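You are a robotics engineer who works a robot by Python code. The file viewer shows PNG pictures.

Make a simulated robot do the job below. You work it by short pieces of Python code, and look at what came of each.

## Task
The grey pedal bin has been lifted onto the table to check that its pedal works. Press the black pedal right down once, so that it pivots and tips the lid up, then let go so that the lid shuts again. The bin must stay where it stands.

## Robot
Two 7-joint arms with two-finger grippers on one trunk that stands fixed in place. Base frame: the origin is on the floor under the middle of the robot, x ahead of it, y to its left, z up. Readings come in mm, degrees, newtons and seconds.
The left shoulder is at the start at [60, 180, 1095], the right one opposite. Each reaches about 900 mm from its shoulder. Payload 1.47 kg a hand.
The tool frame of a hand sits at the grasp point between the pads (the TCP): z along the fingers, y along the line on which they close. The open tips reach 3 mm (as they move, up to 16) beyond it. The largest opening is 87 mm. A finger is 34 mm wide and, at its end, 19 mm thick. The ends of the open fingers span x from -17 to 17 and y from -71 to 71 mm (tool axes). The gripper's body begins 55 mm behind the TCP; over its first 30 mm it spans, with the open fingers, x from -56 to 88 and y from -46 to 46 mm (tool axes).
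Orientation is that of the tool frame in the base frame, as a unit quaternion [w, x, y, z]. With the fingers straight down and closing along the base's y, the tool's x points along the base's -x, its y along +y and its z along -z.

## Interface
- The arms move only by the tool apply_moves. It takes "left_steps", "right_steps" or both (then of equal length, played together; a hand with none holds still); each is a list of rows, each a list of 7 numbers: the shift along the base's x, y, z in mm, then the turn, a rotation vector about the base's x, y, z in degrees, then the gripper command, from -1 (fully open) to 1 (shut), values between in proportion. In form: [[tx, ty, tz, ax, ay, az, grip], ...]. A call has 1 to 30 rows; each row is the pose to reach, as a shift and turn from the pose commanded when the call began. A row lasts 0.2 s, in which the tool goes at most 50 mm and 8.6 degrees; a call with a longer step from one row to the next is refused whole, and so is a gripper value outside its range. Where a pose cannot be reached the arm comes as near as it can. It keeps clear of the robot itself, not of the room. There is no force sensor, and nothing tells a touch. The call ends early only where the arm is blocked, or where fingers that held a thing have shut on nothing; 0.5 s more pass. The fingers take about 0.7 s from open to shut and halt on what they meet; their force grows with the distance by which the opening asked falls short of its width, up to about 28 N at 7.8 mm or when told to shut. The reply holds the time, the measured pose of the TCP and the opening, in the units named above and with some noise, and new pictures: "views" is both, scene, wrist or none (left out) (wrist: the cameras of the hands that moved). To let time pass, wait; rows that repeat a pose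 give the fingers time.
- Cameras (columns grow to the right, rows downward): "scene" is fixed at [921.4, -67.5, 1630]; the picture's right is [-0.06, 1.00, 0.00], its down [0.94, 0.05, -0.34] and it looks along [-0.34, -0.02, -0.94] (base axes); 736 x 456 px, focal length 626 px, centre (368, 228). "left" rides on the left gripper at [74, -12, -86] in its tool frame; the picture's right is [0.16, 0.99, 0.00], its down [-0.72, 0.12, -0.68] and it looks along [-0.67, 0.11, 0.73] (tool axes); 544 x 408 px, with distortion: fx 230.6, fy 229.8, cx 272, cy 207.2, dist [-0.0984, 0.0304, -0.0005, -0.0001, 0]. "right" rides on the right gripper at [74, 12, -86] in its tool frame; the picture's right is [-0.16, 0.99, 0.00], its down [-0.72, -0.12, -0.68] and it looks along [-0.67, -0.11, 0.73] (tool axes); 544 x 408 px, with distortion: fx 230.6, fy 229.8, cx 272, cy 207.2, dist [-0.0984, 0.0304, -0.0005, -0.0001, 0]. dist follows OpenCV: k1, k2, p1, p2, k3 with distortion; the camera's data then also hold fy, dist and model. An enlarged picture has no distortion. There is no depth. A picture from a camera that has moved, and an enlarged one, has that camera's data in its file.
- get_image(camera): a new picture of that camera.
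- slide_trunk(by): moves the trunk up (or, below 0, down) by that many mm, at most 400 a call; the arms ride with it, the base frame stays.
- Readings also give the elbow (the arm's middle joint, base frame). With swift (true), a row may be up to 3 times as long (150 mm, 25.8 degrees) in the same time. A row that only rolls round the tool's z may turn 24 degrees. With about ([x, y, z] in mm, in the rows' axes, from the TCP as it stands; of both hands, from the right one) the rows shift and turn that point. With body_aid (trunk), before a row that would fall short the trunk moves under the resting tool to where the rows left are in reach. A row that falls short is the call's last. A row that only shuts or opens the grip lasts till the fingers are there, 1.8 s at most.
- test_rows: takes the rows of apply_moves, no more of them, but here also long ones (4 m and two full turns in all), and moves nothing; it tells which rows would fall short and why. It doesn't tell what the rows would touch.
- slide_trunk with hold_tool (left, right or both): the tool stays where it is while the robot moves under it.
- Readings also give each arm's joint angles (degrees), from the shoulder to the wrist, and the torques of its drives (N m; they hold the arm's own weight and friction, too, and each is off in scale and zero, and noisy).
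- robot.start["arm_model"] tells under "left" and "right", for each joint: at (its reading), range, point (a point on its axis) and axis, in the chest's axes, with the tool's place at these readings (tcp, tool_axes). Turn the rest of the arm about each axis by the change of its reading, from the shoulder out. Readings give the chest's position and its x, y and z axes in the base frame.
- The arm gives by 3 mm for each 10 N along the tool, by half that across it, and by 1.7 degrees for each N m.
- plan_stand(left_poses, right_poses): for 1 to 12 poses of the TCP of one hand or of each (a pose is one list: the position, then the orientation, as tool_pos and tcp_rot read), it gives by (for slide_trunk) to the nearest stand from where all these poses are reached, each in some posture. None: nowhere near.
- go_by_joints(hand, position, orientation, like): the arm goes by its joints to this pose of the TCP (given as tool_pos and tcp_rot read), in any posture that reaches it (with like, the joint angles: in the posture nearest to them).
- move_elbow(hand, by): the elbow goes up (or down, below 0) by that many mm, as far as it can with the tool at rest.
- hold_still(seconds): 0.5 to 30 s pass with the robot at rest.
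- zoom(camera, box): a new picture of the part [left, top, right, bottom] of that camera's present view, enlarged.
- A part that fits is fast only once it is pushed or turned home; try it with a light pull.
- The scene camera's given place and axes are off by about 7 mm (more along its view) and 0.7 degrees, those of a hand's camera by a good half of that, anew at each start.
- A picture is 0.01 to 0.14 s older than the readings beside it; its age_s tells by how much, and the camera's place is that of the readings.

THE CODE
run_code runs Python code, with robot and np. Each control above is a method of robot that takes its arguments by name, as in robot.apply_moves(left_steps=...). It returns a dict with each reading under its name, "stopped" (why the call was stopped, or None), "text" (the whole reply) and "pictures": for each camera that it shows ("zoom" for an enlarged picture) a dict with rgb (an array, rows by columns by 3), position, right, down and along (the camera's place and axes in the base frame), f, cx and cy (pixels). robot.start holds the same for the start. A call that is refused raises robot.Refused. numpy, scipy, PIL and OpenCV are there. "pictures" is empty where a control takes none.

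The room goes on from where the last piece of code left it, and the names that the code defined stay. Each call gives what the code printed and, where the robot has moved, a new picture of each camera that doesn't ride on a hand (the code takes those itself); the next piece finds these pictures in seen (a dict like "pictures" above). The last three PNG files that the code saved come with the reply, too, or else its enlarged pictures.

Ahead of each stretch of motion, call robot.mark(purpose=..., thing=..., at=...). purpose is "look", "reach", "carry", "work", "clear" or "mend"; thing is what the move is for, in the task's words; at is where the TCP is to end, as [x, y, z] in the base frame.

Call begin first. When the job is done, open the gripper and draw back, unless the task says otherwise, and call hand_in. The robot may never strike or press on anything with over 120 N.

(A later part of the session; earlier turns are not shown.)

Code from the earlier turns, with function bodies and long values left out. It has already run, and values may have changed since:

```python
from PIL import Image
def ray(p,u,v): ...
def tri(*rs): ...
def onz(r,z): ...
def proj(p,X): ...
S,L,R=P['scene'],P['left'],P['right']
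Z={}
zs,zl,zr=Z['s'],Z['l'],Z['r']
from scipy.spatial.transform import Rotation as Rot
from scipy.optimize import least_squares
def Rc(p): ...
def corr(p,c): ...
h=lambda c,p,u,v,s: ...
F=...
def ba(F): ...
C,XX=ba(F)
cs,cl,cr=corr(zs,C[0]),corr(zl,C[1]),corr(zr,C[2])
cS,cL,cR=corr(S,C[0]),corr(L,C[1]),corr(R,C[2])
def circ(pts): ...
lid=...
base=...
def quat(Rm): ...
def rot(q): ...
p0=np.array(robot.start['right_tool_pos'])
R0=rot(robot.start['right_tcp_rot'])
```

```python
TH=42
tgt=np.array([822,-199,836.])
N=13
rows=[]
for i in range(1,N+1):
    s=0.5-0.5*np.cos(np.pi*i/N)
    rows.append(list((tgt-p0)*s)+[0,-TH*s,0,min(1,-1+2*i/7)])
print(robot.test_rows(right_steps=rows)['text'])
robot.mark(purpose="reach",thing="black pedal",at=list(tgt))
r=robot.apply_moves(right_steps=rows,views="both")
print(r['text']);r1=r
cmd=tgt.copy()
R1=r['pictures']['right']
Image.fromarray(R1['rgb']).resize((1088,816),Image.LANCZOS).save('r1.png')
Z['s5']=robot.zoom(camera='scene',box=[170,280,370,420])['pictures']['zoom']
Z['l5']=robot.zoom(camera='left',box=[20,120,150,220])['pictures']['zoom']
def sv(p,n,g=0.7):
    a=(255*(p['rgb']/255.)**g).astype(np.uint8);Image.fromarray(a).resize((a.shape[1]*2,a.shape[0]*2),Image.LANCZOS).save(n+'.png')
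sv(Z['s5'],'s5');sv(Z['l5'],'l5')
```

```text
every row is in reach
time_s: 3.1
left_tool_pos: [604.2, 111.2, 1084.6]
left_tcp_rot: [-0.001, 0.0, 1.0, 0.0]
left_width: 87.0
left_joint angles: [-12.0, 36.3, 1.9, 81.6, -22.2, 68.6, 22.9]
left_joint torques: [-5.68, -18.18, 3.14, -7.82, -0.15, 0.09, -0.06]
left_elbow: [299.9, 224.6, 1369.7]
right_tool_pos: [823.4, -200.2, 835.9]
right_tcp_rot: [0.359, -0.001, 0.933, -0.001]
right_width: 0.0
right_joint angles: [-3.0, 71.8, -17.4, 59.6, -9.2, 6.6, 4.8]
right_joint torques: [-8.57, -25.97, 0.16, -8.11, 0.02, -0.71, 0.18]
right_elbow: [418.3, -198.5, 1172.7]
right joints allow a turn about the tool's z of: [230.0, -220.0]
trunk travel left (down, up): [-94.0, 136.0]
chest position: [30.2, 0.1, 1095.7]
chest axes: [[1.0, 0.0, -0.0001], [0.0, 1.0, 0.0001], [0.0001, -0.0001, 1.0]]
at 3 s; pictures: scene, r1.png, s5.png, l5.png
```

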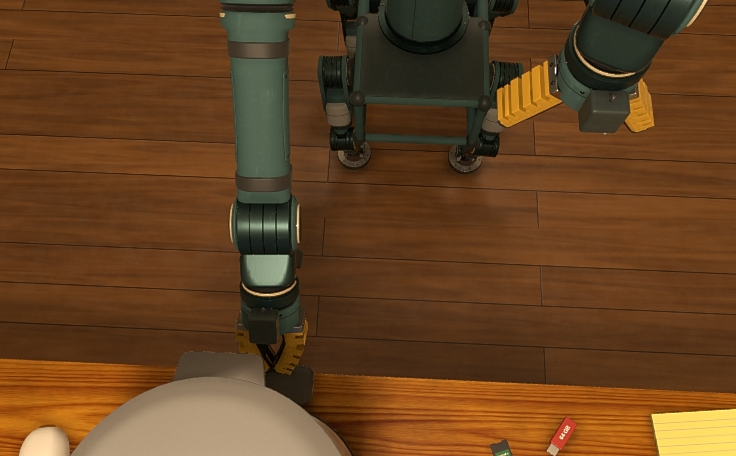

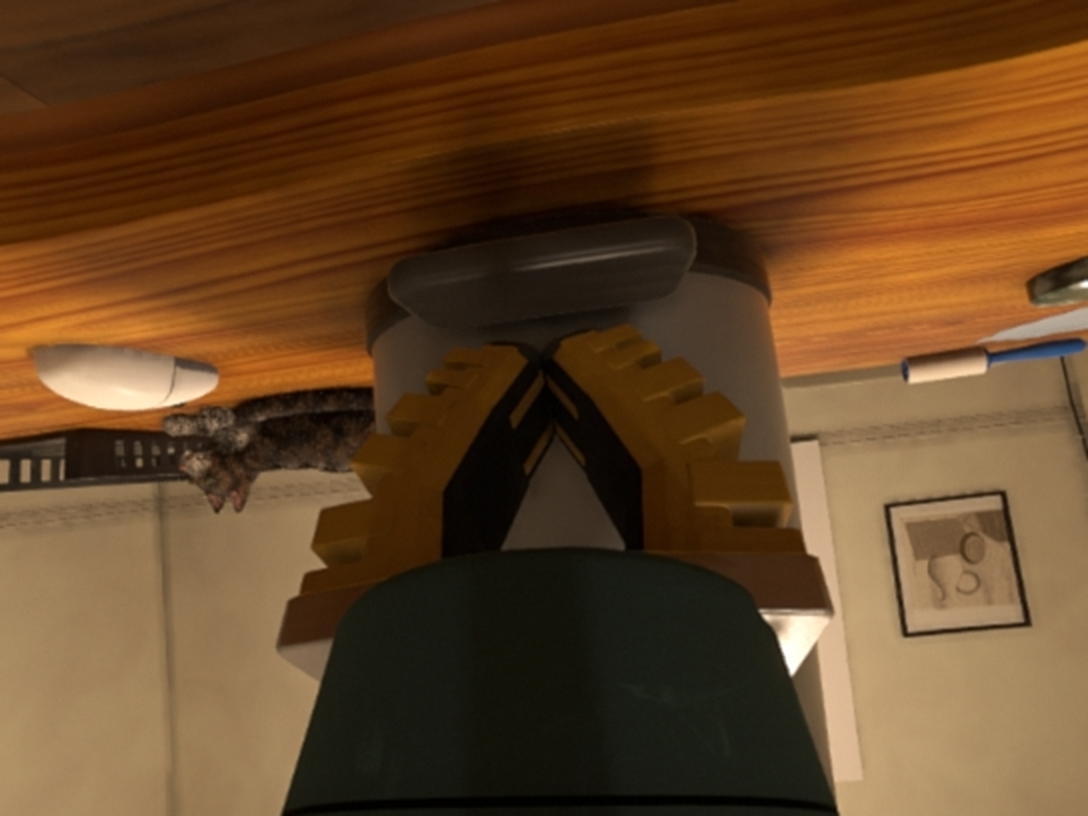

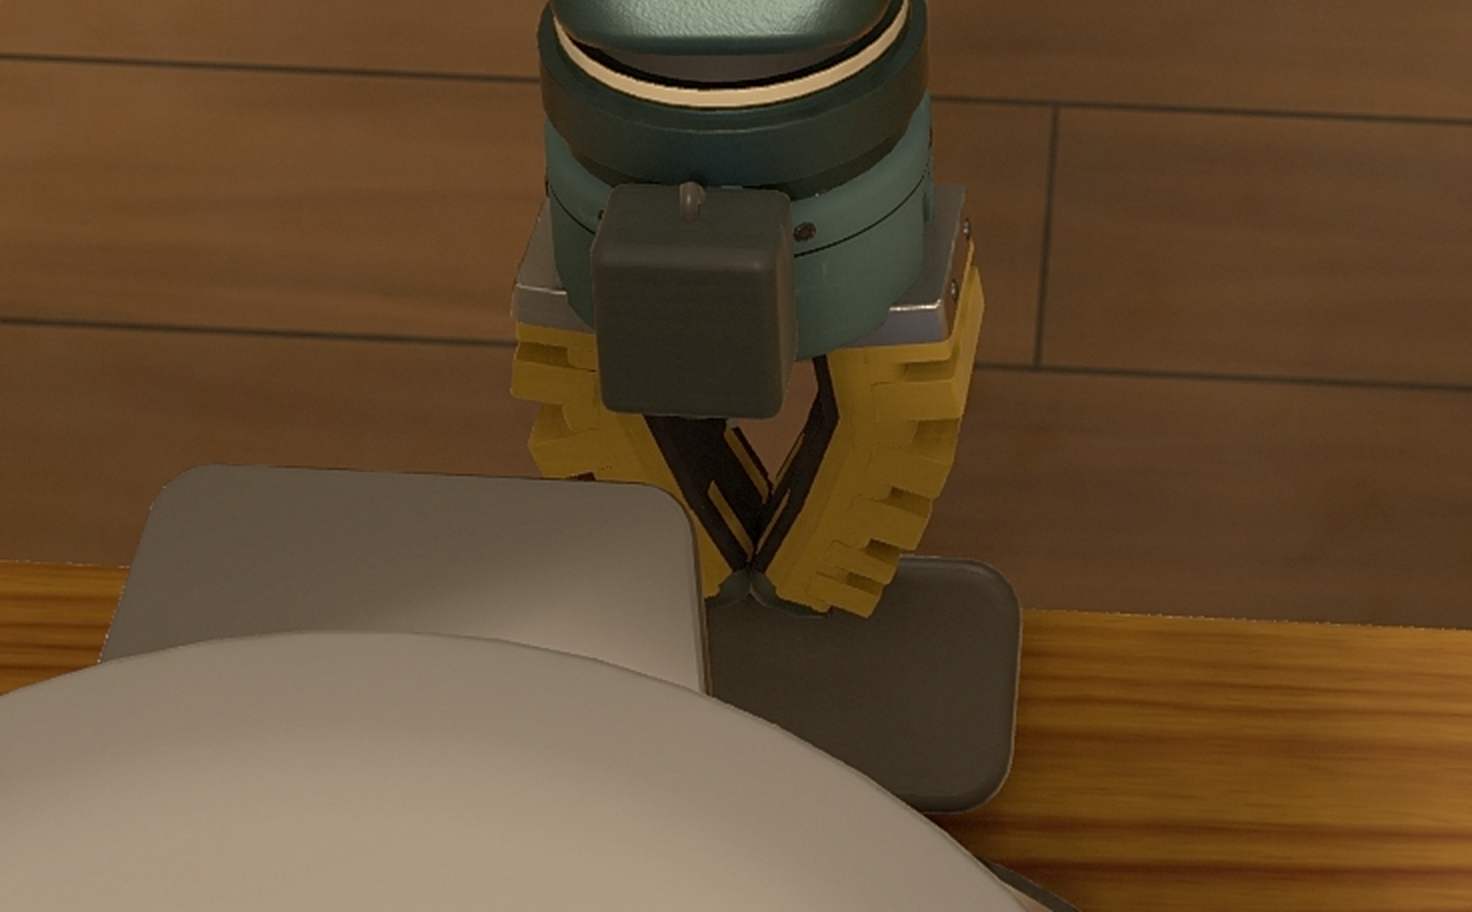

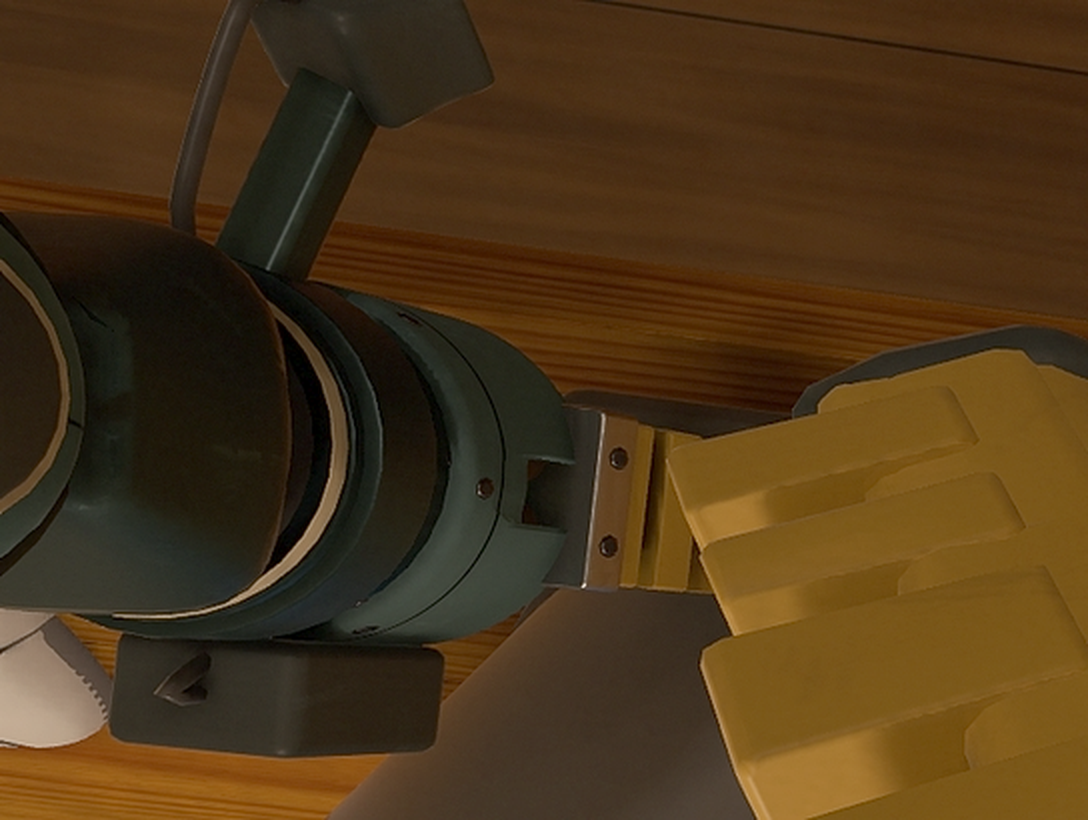

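```python
Z['r5']=robot.zoom(camera='right',box=[175,70,395,235])['pictures']['zoom'];sv(Z['r5'],'r5',0.55)
cR1=corr(R1,C[2])
def onx(r,x):
    o,d=r;return (o+d*(x-o[0])/d[0]).round(1)
print(cR1['position'])
print('table edge',[onx(ray(cR1,u/2,v/2),835.5) for u,v in [(0,243),(400,160),(800,93),(1087,42)]])
print('pedal front bottom',onx(ray(cR1,540/2,233/2),833),'highlight',onx(ray(cR1,545/2,266/2),832),'back',onx(ray(cR1,545/2,318/2),879))
print('tip',onx(ray(cR1,510/2,343/2),820))
```

```text
[ 708.4841105  -187.28550056  850.18052804]
table edge [array([ 835.5, -393.4,  752.2]), array([ 835.5, -237.3,  752.7]), array([ 835.5, -114.8,  752. ]), array([835.5, -39. , 752.5])]
pedal front bottom [ 833.  -195.8  786.3] highlight [ 832.  -195.4  796.9] back [ 879.  -200.7  797.3]
tip [ 820.  -205.5  820.8]
at 3 s; pictures: r5.png
```

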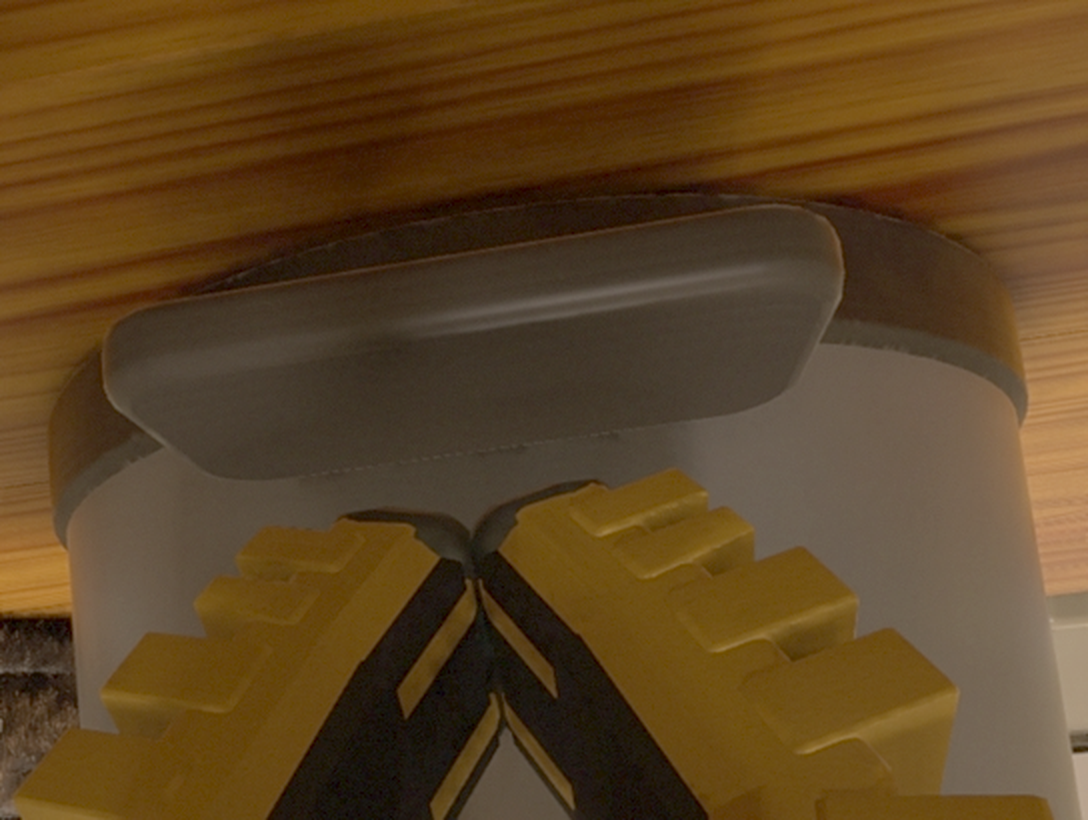

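```python
c5=corr(Z['r5'],C[2])
print('pedal sides',onx(ray(c5,103/2,370/2),838),onx(ray(c5,844/2,270/2),838),'base front',onz(ray(c5,520/2,204/2),750))
def go(pts,grip=1,views='both'):
    global cmd
    rows=[list(np.array(p,float)-cmd)+[0,0,0,grip] for p in pts]
    r=robot.apply_moves(right_steps=rows,views=views)
    cmd=np.array(pts[-1],float)
    print('stopped',r['stopped'],'t',r['time_s'],'cmd',cmd,'pos',r['right_tool_pos'],r['right_tcp_rot'],'w',r['right_width']);print('tau',r['right_joint torques'],'q',r['right_joint angles'],r['chest position'])
    return r
robot.mark(purpose="work",thing="black pedal",at=[850,-198,796])
pts=[(828,-199,835),(837,-198.5,832),(845,-198,827),(849,-198,821),(850,-198,816),(850,-198,812),(850,-198,808.5),(850,-198,805),(850,-198,802),(850,-198,799),(850,-198,796)]
r2=go(pts)
sv(r2['pictures']['right'],'r2',0.7)
sv(robot.get_image(camera='left')['pictures']['left'],'l2',0.7)
Z['r6']=robot.zoom(camera='right',box=[150,110,410,305])['pictures']['zoom'];sv(Z['r6'],'r6',0.55)
```

```text
pedal sides [ 838.  -244.7  792. ] [ 838.  -151.4  793.6] base front [ 890.4 -189.7  750. ]
stopped None t 5.8 cmd [ 850. -198.  796.] pos [851.0, -199.5, 805.1] [0.363, -0.001, 0.932, -0.001] w 0.0
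tau [-5.56, -16.17, 0.69, -4.52, -0.01, 0.59, 0.16] q [0.6, 81.2, -14.9, 43.3, -9.3, 12.5, 3.3] [29.8, 2.0, 1094.6]
at 6 s; pictures: scene, r2.png, l2.png, r6.png
```

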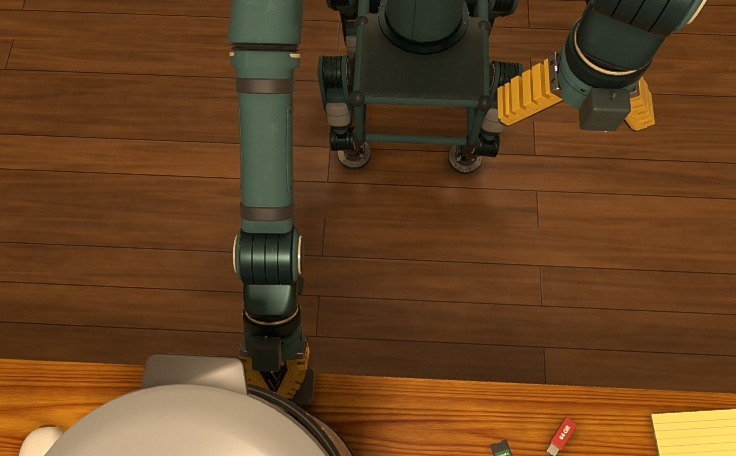

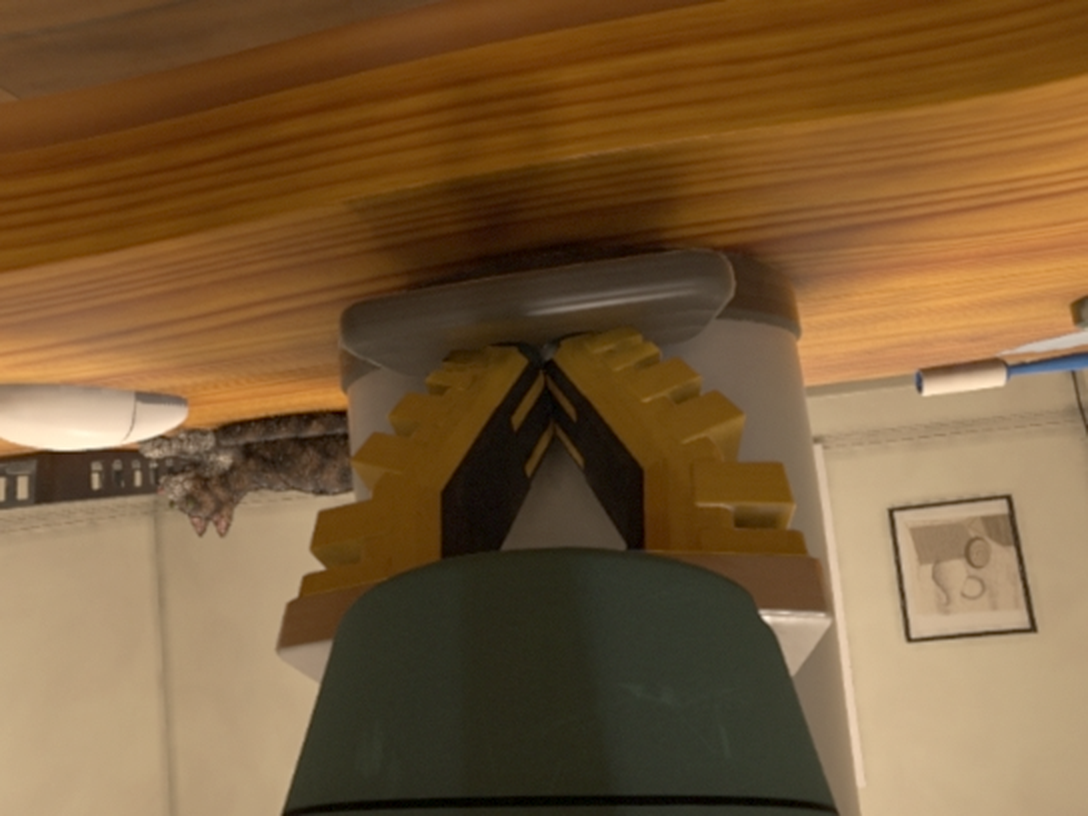

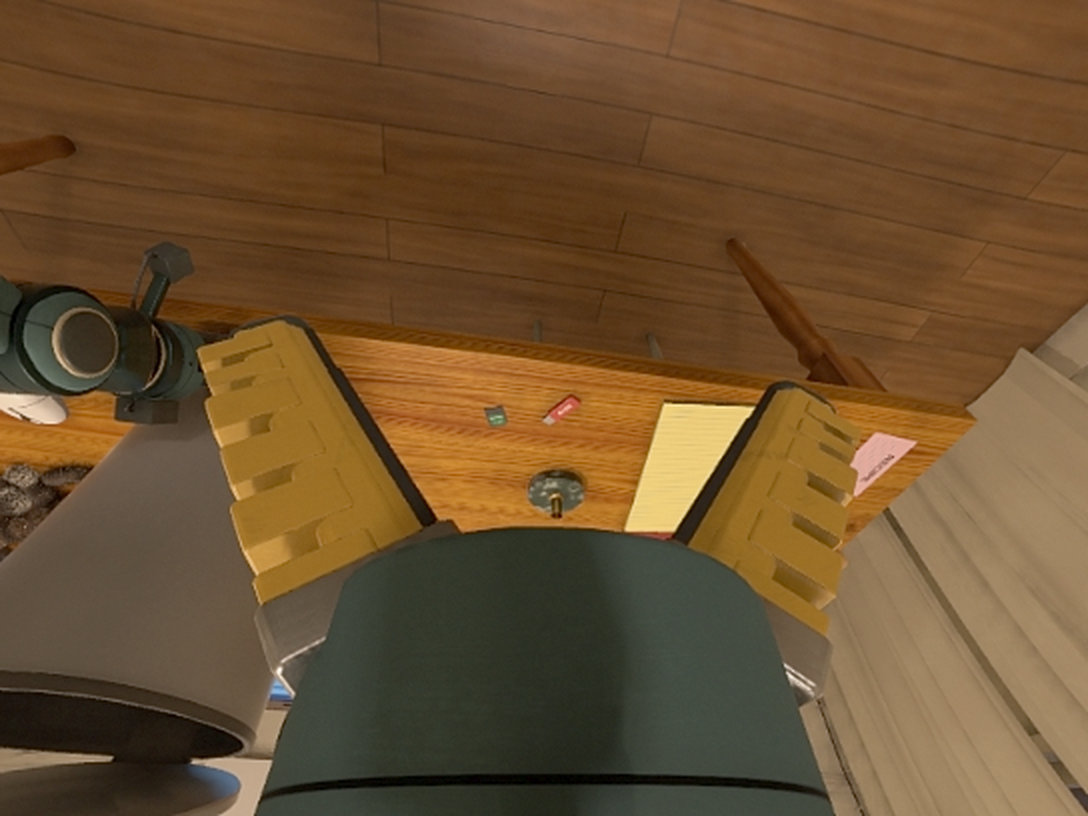

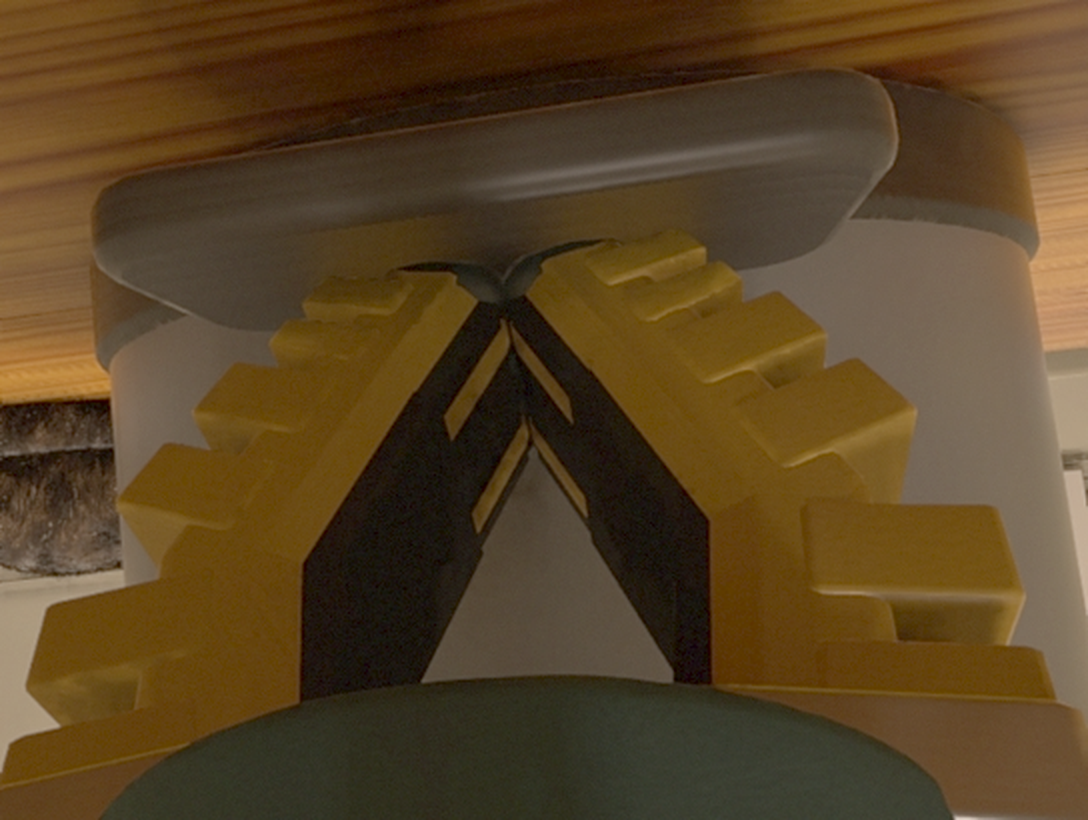

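```python
c6=corr(Z['r6'],C[2])
print('pedal front bottom',onx(ray(c6,500/2,114/2),833),'sides',onx(ray(c6,91/2,230/2),838),onx(ray(c6,898/2,130/2),838),'base front',onz(ray(c6,500/2,86/2),750))
H=np.array([1138,0,1100.]);T=onz(ray(cs,378,116),1105);print(T)
for a in range(0,90,5):
    d=T-H;X=H+Rot.from_rotvec([0,np.radians(a),0]).apply(d);print(a,X.round(),proj(cS,X).round(1))
print(robot.test_rows(right_steps=[[0,0,-d,0,0,0,1] for d in (10,20,30,40)])['text'])
```

```text
pedal front bottom [ 833.  -194.7  779.9] sides [ 838.  -244.7  784.5] [ 838.  -152.7  786.1] base front [ 892.9 -198.9  750. ]
[ 859.1 -164.6 1105. ]
0 [ 859. -165. 1105.] [262.9 354.4]
5 [ 861. -165. 1129.] [257.7 352.1]
10 [ 864. -165. 1153.] [251.6 352.4]
15 [ 870. -165. 1177.] [244.7 355.7]
20 [ 878. -165. 1200.] [236.9 362.5]
25 [ 887. -165. 1222.] [228.  373.5]
30 [ 899. -165. 1244.] [217.9 389.3]
35 [ 912. -165. 1264.] [206.5 410.6]
40 [ 928. -165. 1283.] [193.6 438.5]
45 [ 944. -165. 1301.] [179.2 473.9]
50 [ 963. -165. 1317.] [163.1 517.9]
55 [ 982. -165. 1331.] [145.3 571.7]
60 [1003. -165. 1344.] [125.7 636.4]
65 [1025. -165. 1355.] [104.4 713. ]
70 [1047. -165. 1364.] [ 81.7 802.1]
75 [1071. -165. 1371.] [ 57.9 903.9]
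80 [1094. -165. 1376.] [  33.6 1017.4]
85 [1119. -165. 1378.] [   9.7 1140.7]
every row is in reach
at 6 s; pictures: scene
```

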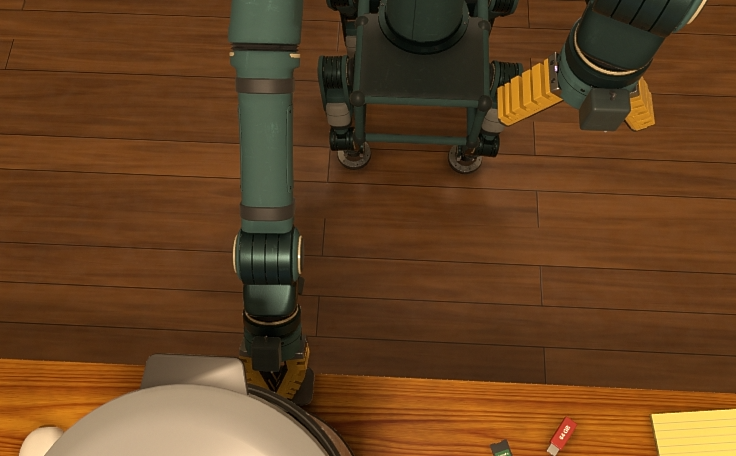

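```python
robot.mark(purpose="work",thing="black pedal",at=[851,-198,769])
pts=[(850+i/9,-198,796-3*i) for i in range(1,10)]
r3=go(pts)
sv(r3['pictures']['right'],'r3',0.7)
L3=robot.get_image(camera='left')['pictures']['left'];sv(L3,'l3',0.7)
Z['r7']=robot.zoom(camera='right',box=[150,110,410,305])['pictures']['zoom'];sv(Z['r7'],'r7',0.55)
```

```text
stopped None t 8.2 cmd [ 851. -198.  769.] pos [852.5, -199.4, 784.8] [0.364, 0.0, 0.931, -0.001] w 0.0
tau [-3.32, -11.47, 0.01, -1.14, 0.01, 1.1, 0.15] q [2.0, 85.0, -14.5, 38.8, -9.3, 12.9, 2.9] [27.7, 0.3, 1095.1]
at 8 s; pictures: scene, r3.png, l3.png, r7.png
```

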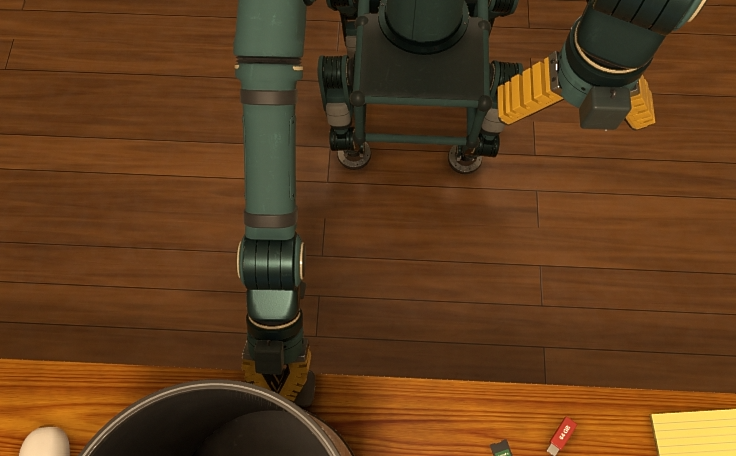

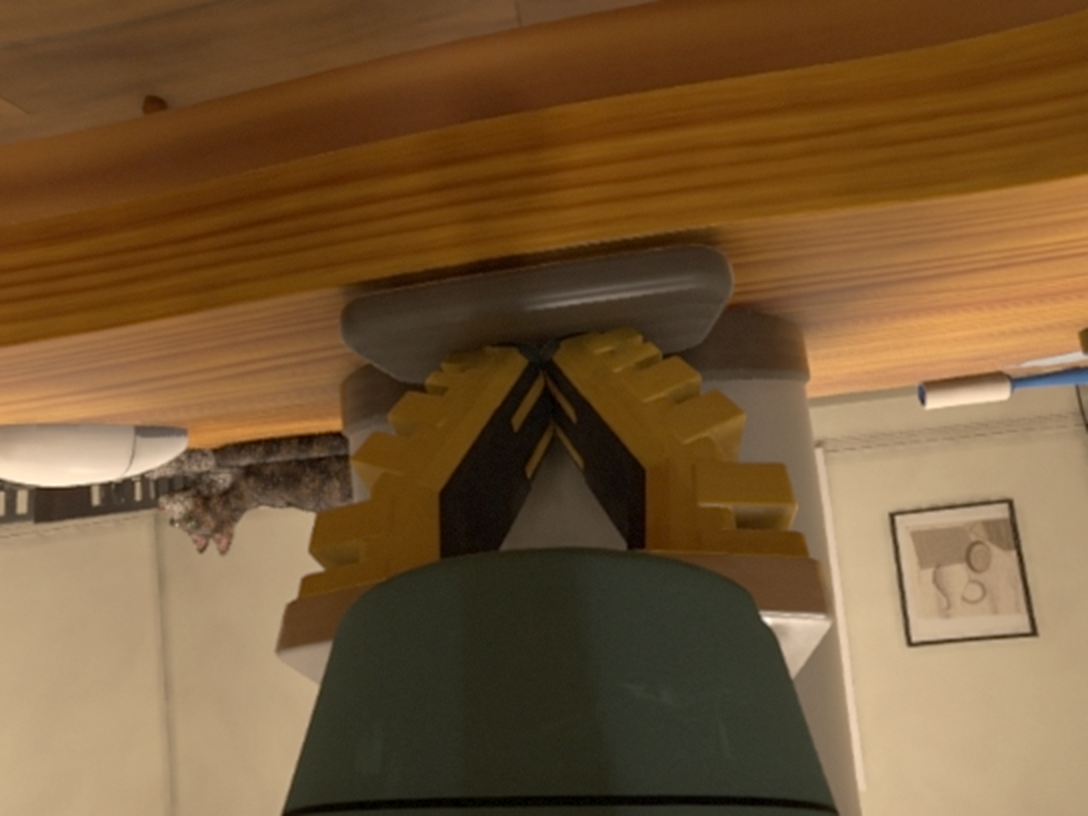

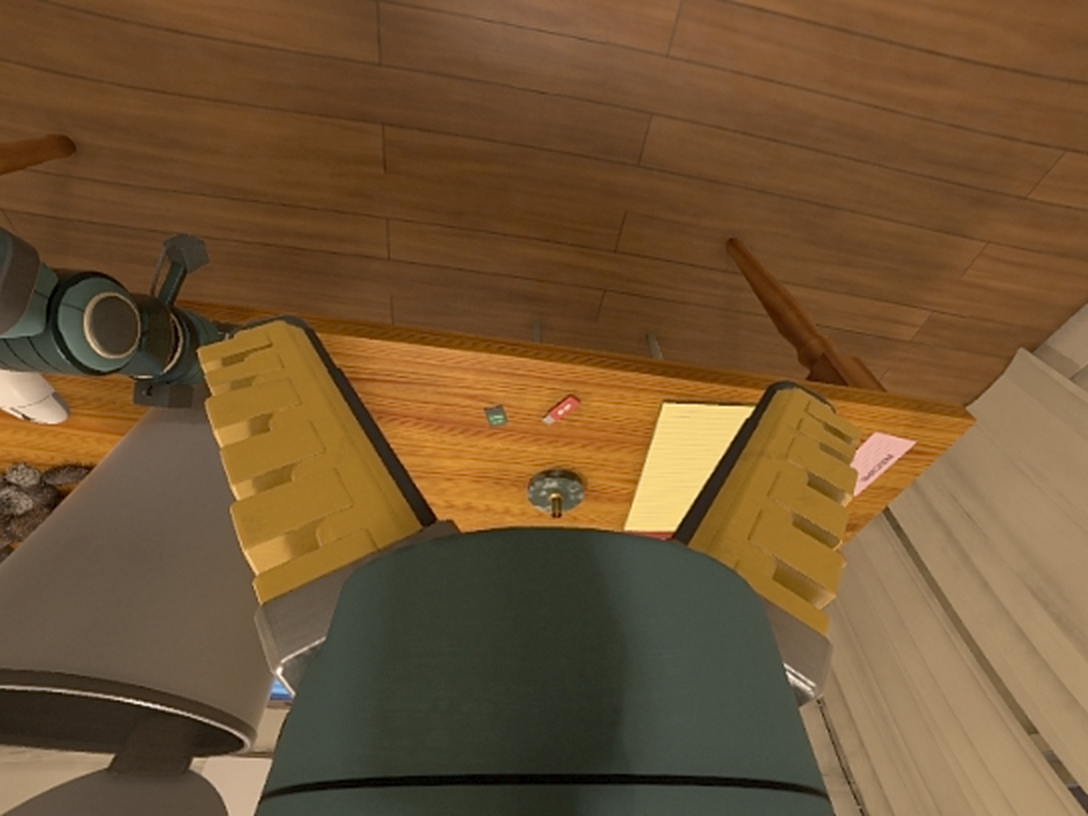

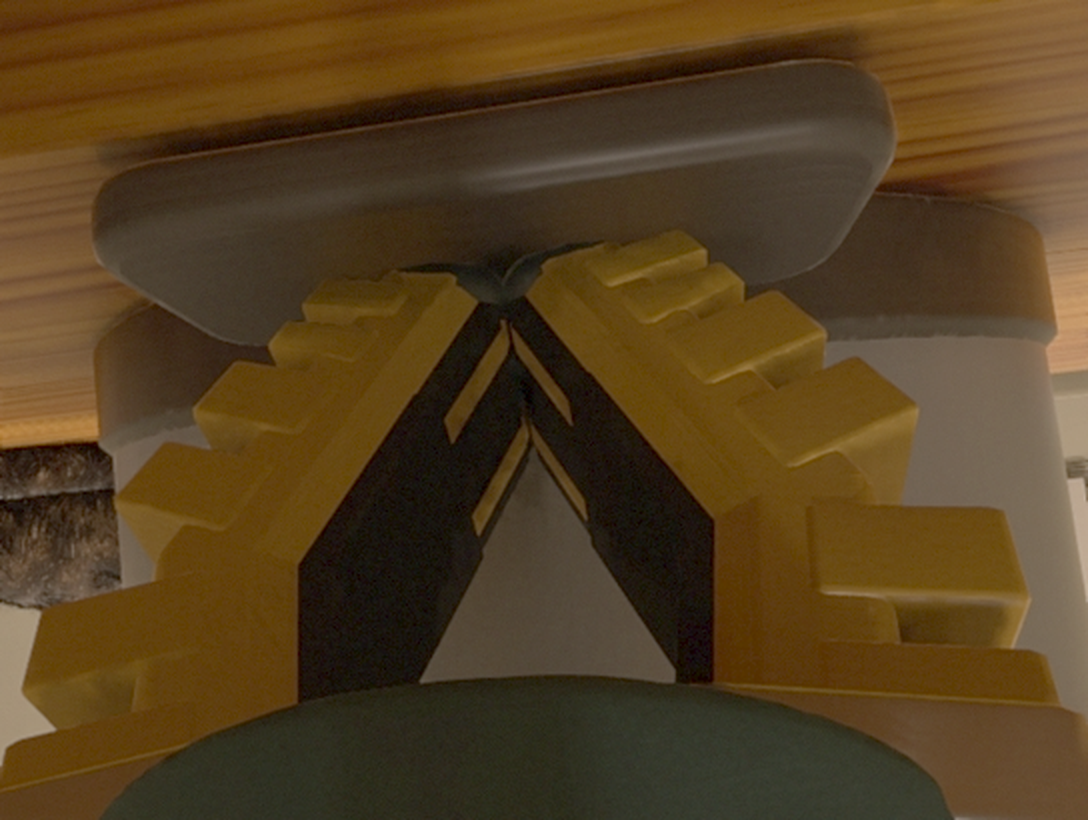

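```python
c7=corr(Z['r7'],C[2])
print('pedal front bottom',onx(ray(c7,500/2,104/2),835),'edge',onx(ray(c7,500/2,80/2),837))
Z['l7']=robot.zoom(camera='left',box=[0,320,140,408])['pictures']['zoom'];sv(Z['l7'],'l7',0.6)
robot.mark(purpose="work",thing="black pedal",at=[851,-198,761])
r4=go([(851,-198,766),(851,-198,763.5),(851,-198,761)])
Z['l8']=robot.zoom(camera='left',box=[0,320,140,408])['pictures']['zoom'];sv(Z['l8'],'l8',0.6)
Z['r8']=robot.zoom(camera='right',box=[150,110,410,305])['pictures']['zoom'];sv(Z['r8'],'r8',0.55)
```

```text
pedal front bottom [ 835.  -194.6  757. ] edge [ 837.  -194.4  753.4]
stopped None t 8.9 cmd [ 851. -198.  761.] pos [852.7, -199.4, 784.5] [0.367, -0.001, 0.93, -0.002] w 0.0
tau [-0.46, -4.67, 0.27, 0.98, -0.07, 1.71, 0.14] q [2.2, 85.4, -14.3, 38.1, -9.3, 12.9, 2.7] [26.5, 0.7, 1095.5]
at 9 s; pictures: scene, l7.png, l8.png, r8.png
```

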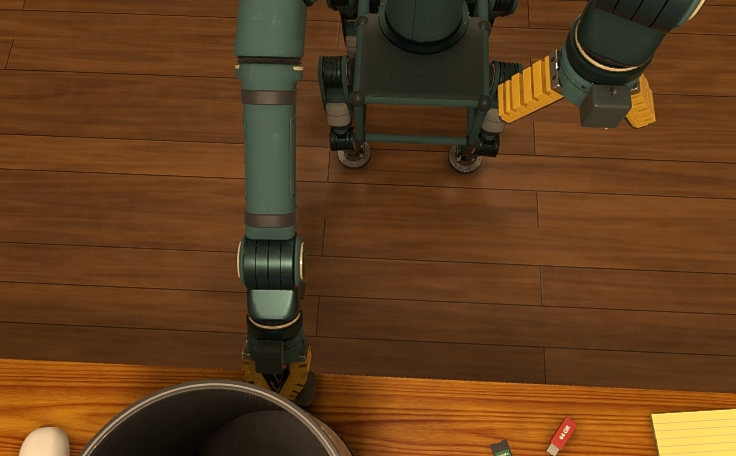

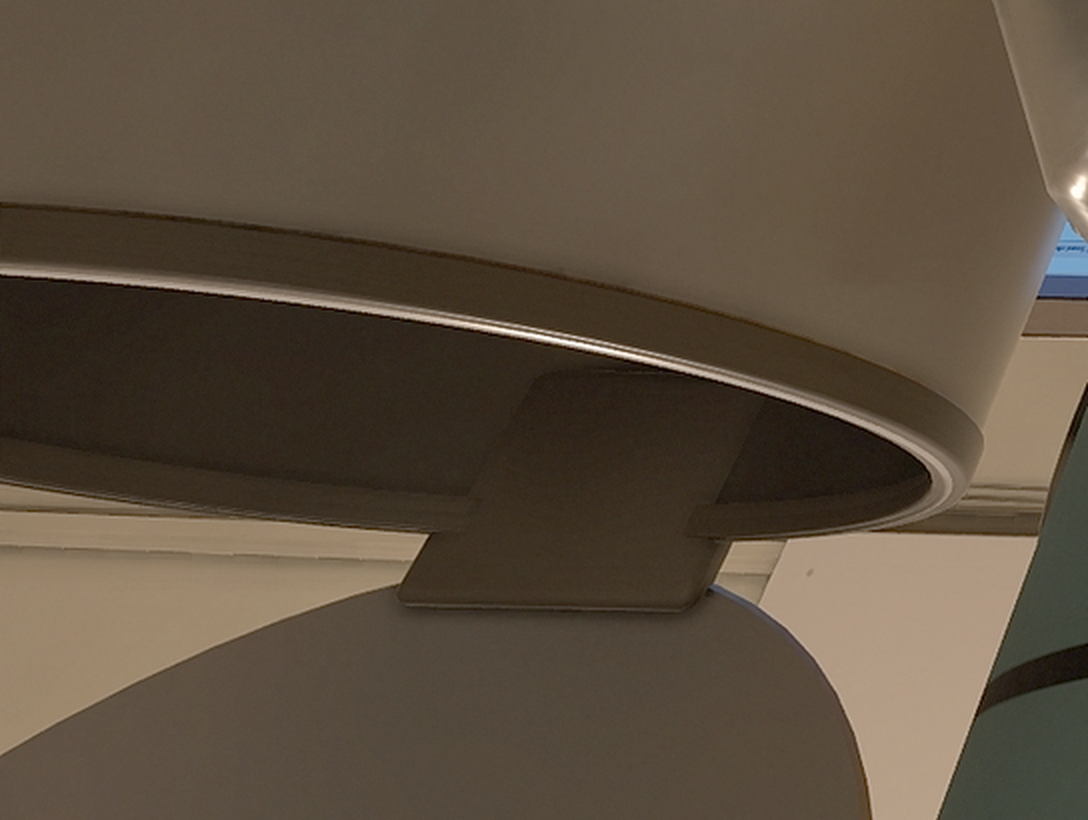

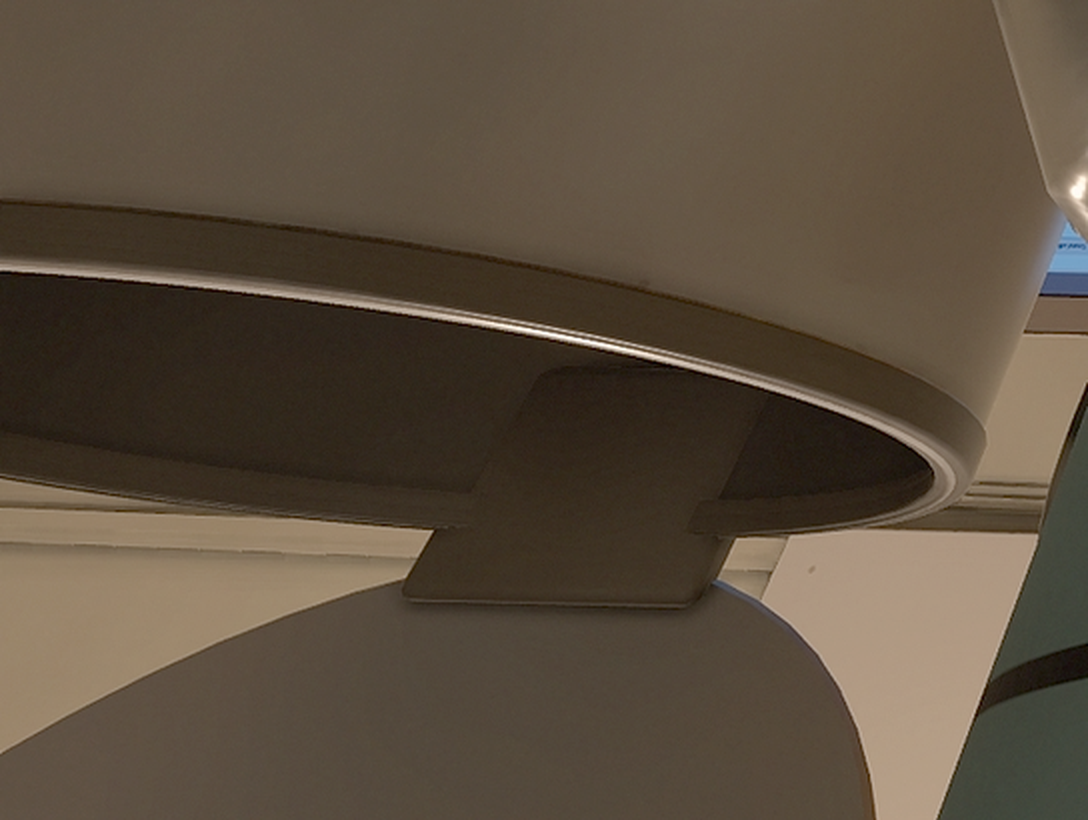

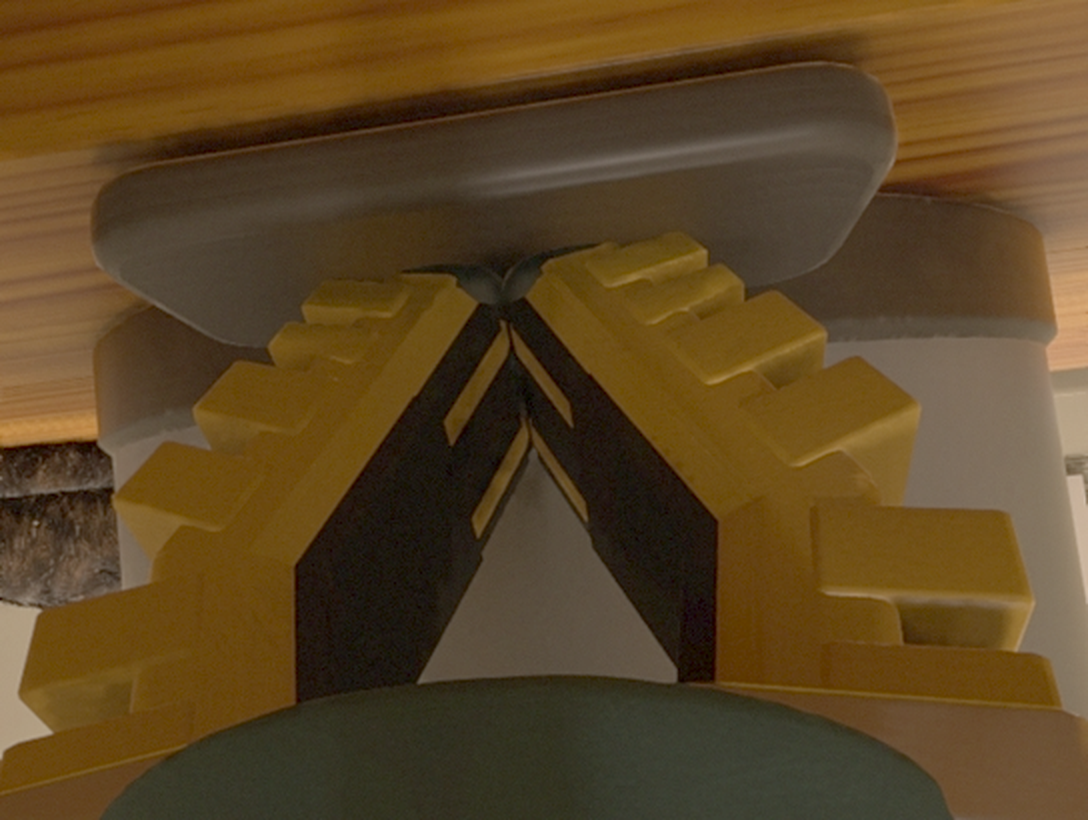

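```python
pts=[(851,768,1),(851,776,1),(851,783,1),(850.7,789,1),(850.4,795,1),(850,801,1),(850,806,1),(850,811,1),(850,817,1),(849,825,1),(844,836,1),(832,849,0.7),(812,863,0.2),(786,877,-0.4),(760,889,-1),(739,898,-1),(725,903,-1),(720,905,-1)]
rows=[[x-cmd[0],0,z-cmd[2],0,0,0,g] for x,z,g in pts]
print(robot.test_rows(right_steps=rows)['text'])
robot.mark(purpose="clear",thing="black pedal",at=[720,-198,905])
r5=robot.apply_moves(right_steps=rows,views='both');print(r5['text'])
sv(r5['pictures']['right'],'r9',0.7)
Z['s9']=robot.zoom(camera='scene',box=[150,330,370,456])['pictures']['zoom']
Image.fromarray(np.vstack([Z['s']['rgb'],Z['s9']['rgb']])).save('s9.png')
Z['l9']=robot.zoom(camera='left',box=[0,280,170,408])['pictures']['zoom']
Image.fromarray(np.hstack([Z['l2']['rgb'],Z['l9']['rgb']])).save('l9.png')
```

```text
every row is in reach
time_s: 13.0
left_tool_pos: [605.8, 109.0, 1085.3]
left_tcp_rot: [0.0, 0.0, 1.0, 0.001]
left_width: 87.0
left_joint angles: [-12.0, 36.3, 1.9, 81.6, -22.2, 68.6, 22.9]
left_joint torques: [-5.78, -18.9, 3.43, -7.27, -0.2, 0.1, -0.02]
left_elbow: [299.9, 224.6, 1369.7]
right_tool_pos: [720.1, -200.1, 905.0]
right_tcp_rot: [0.358, -0.001, 0.934, -0.001]
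right_width: 87.3
right_joint angles: [-13.4, 52.3, -24.7, 93.5, -8.2, -5.9, 5.9]
right_joint torques: [-7.03, -20.7, 0.09, -7.01, -0.04, -0.56, 0.13]
right_elbow: [364.5, -193.0, 1298.9]
right joints allow a turn about the tool's z of: [330.0, -300.0]
trunk travel left (down, up): [-94.0, 136.0]
chest position: [29.8, -0.6, 1094.7]
chest axes: [[1.0, 0.0, -0.0001], [0.0, 1.0, 0.0], [0.0001, 0.0, 1.0]]
at 13 s; pictures: scene, r9.png, s9.png, l9.png
```

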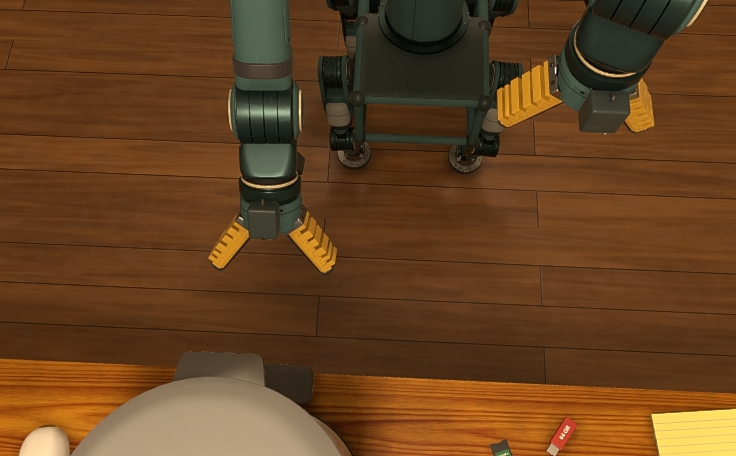

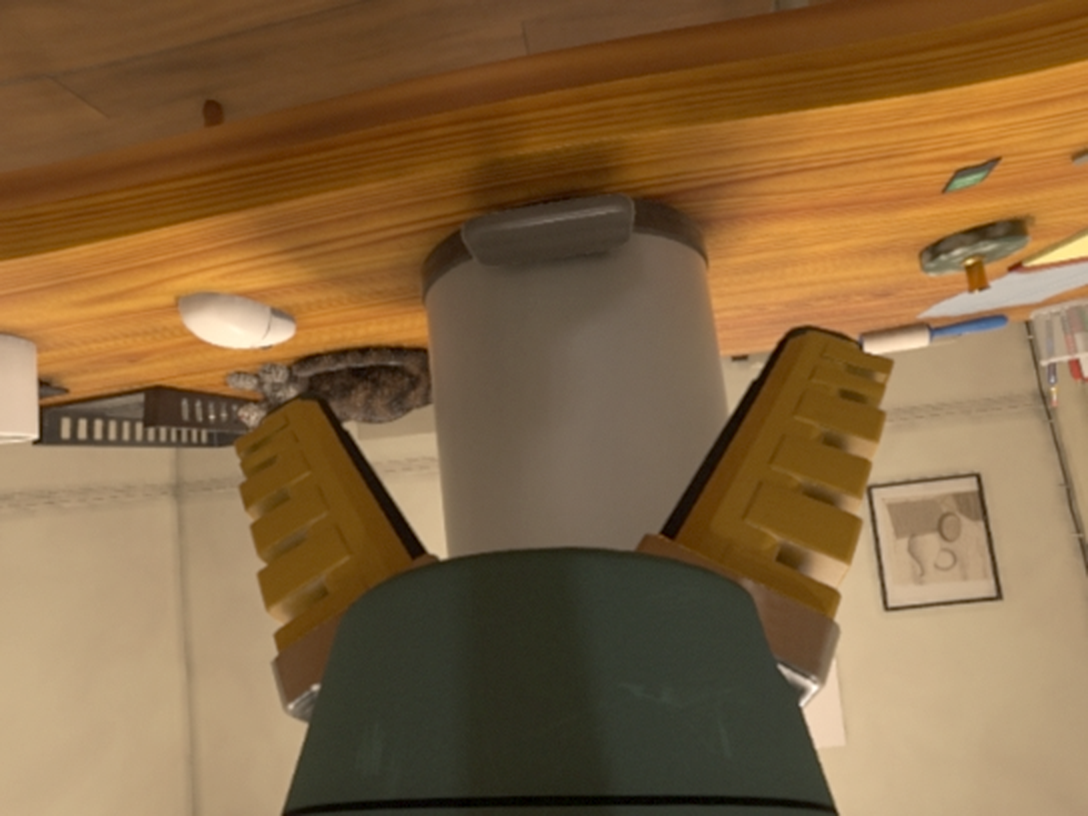

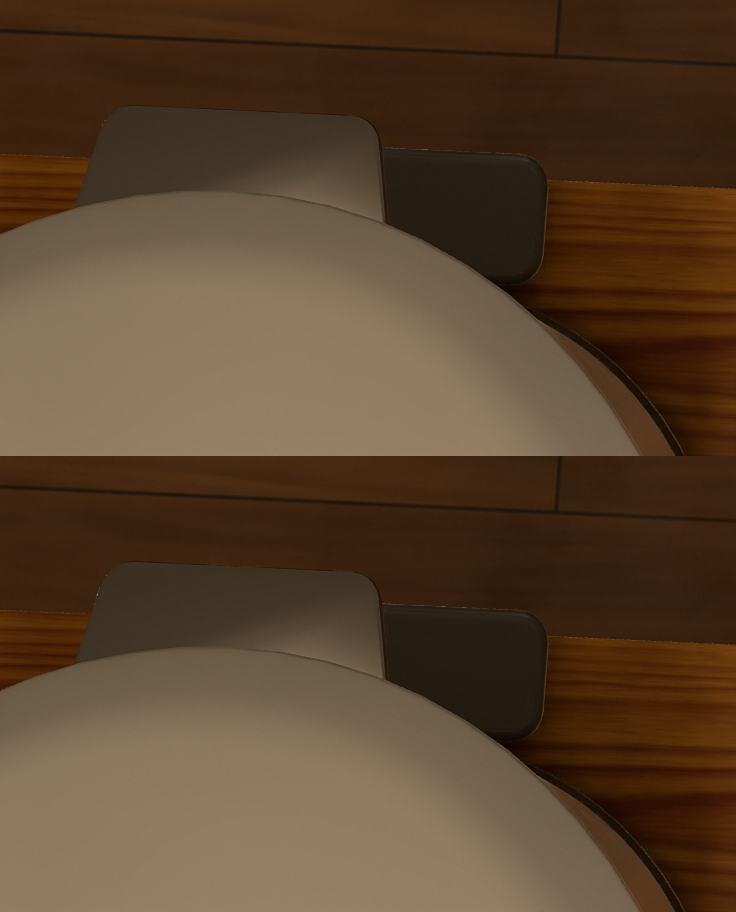

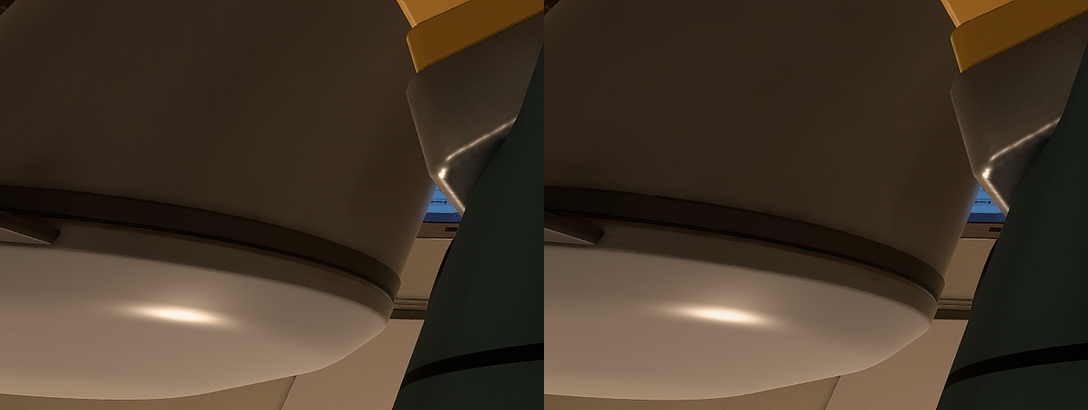

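Request:
hand_in()

```text
Handed in.
```

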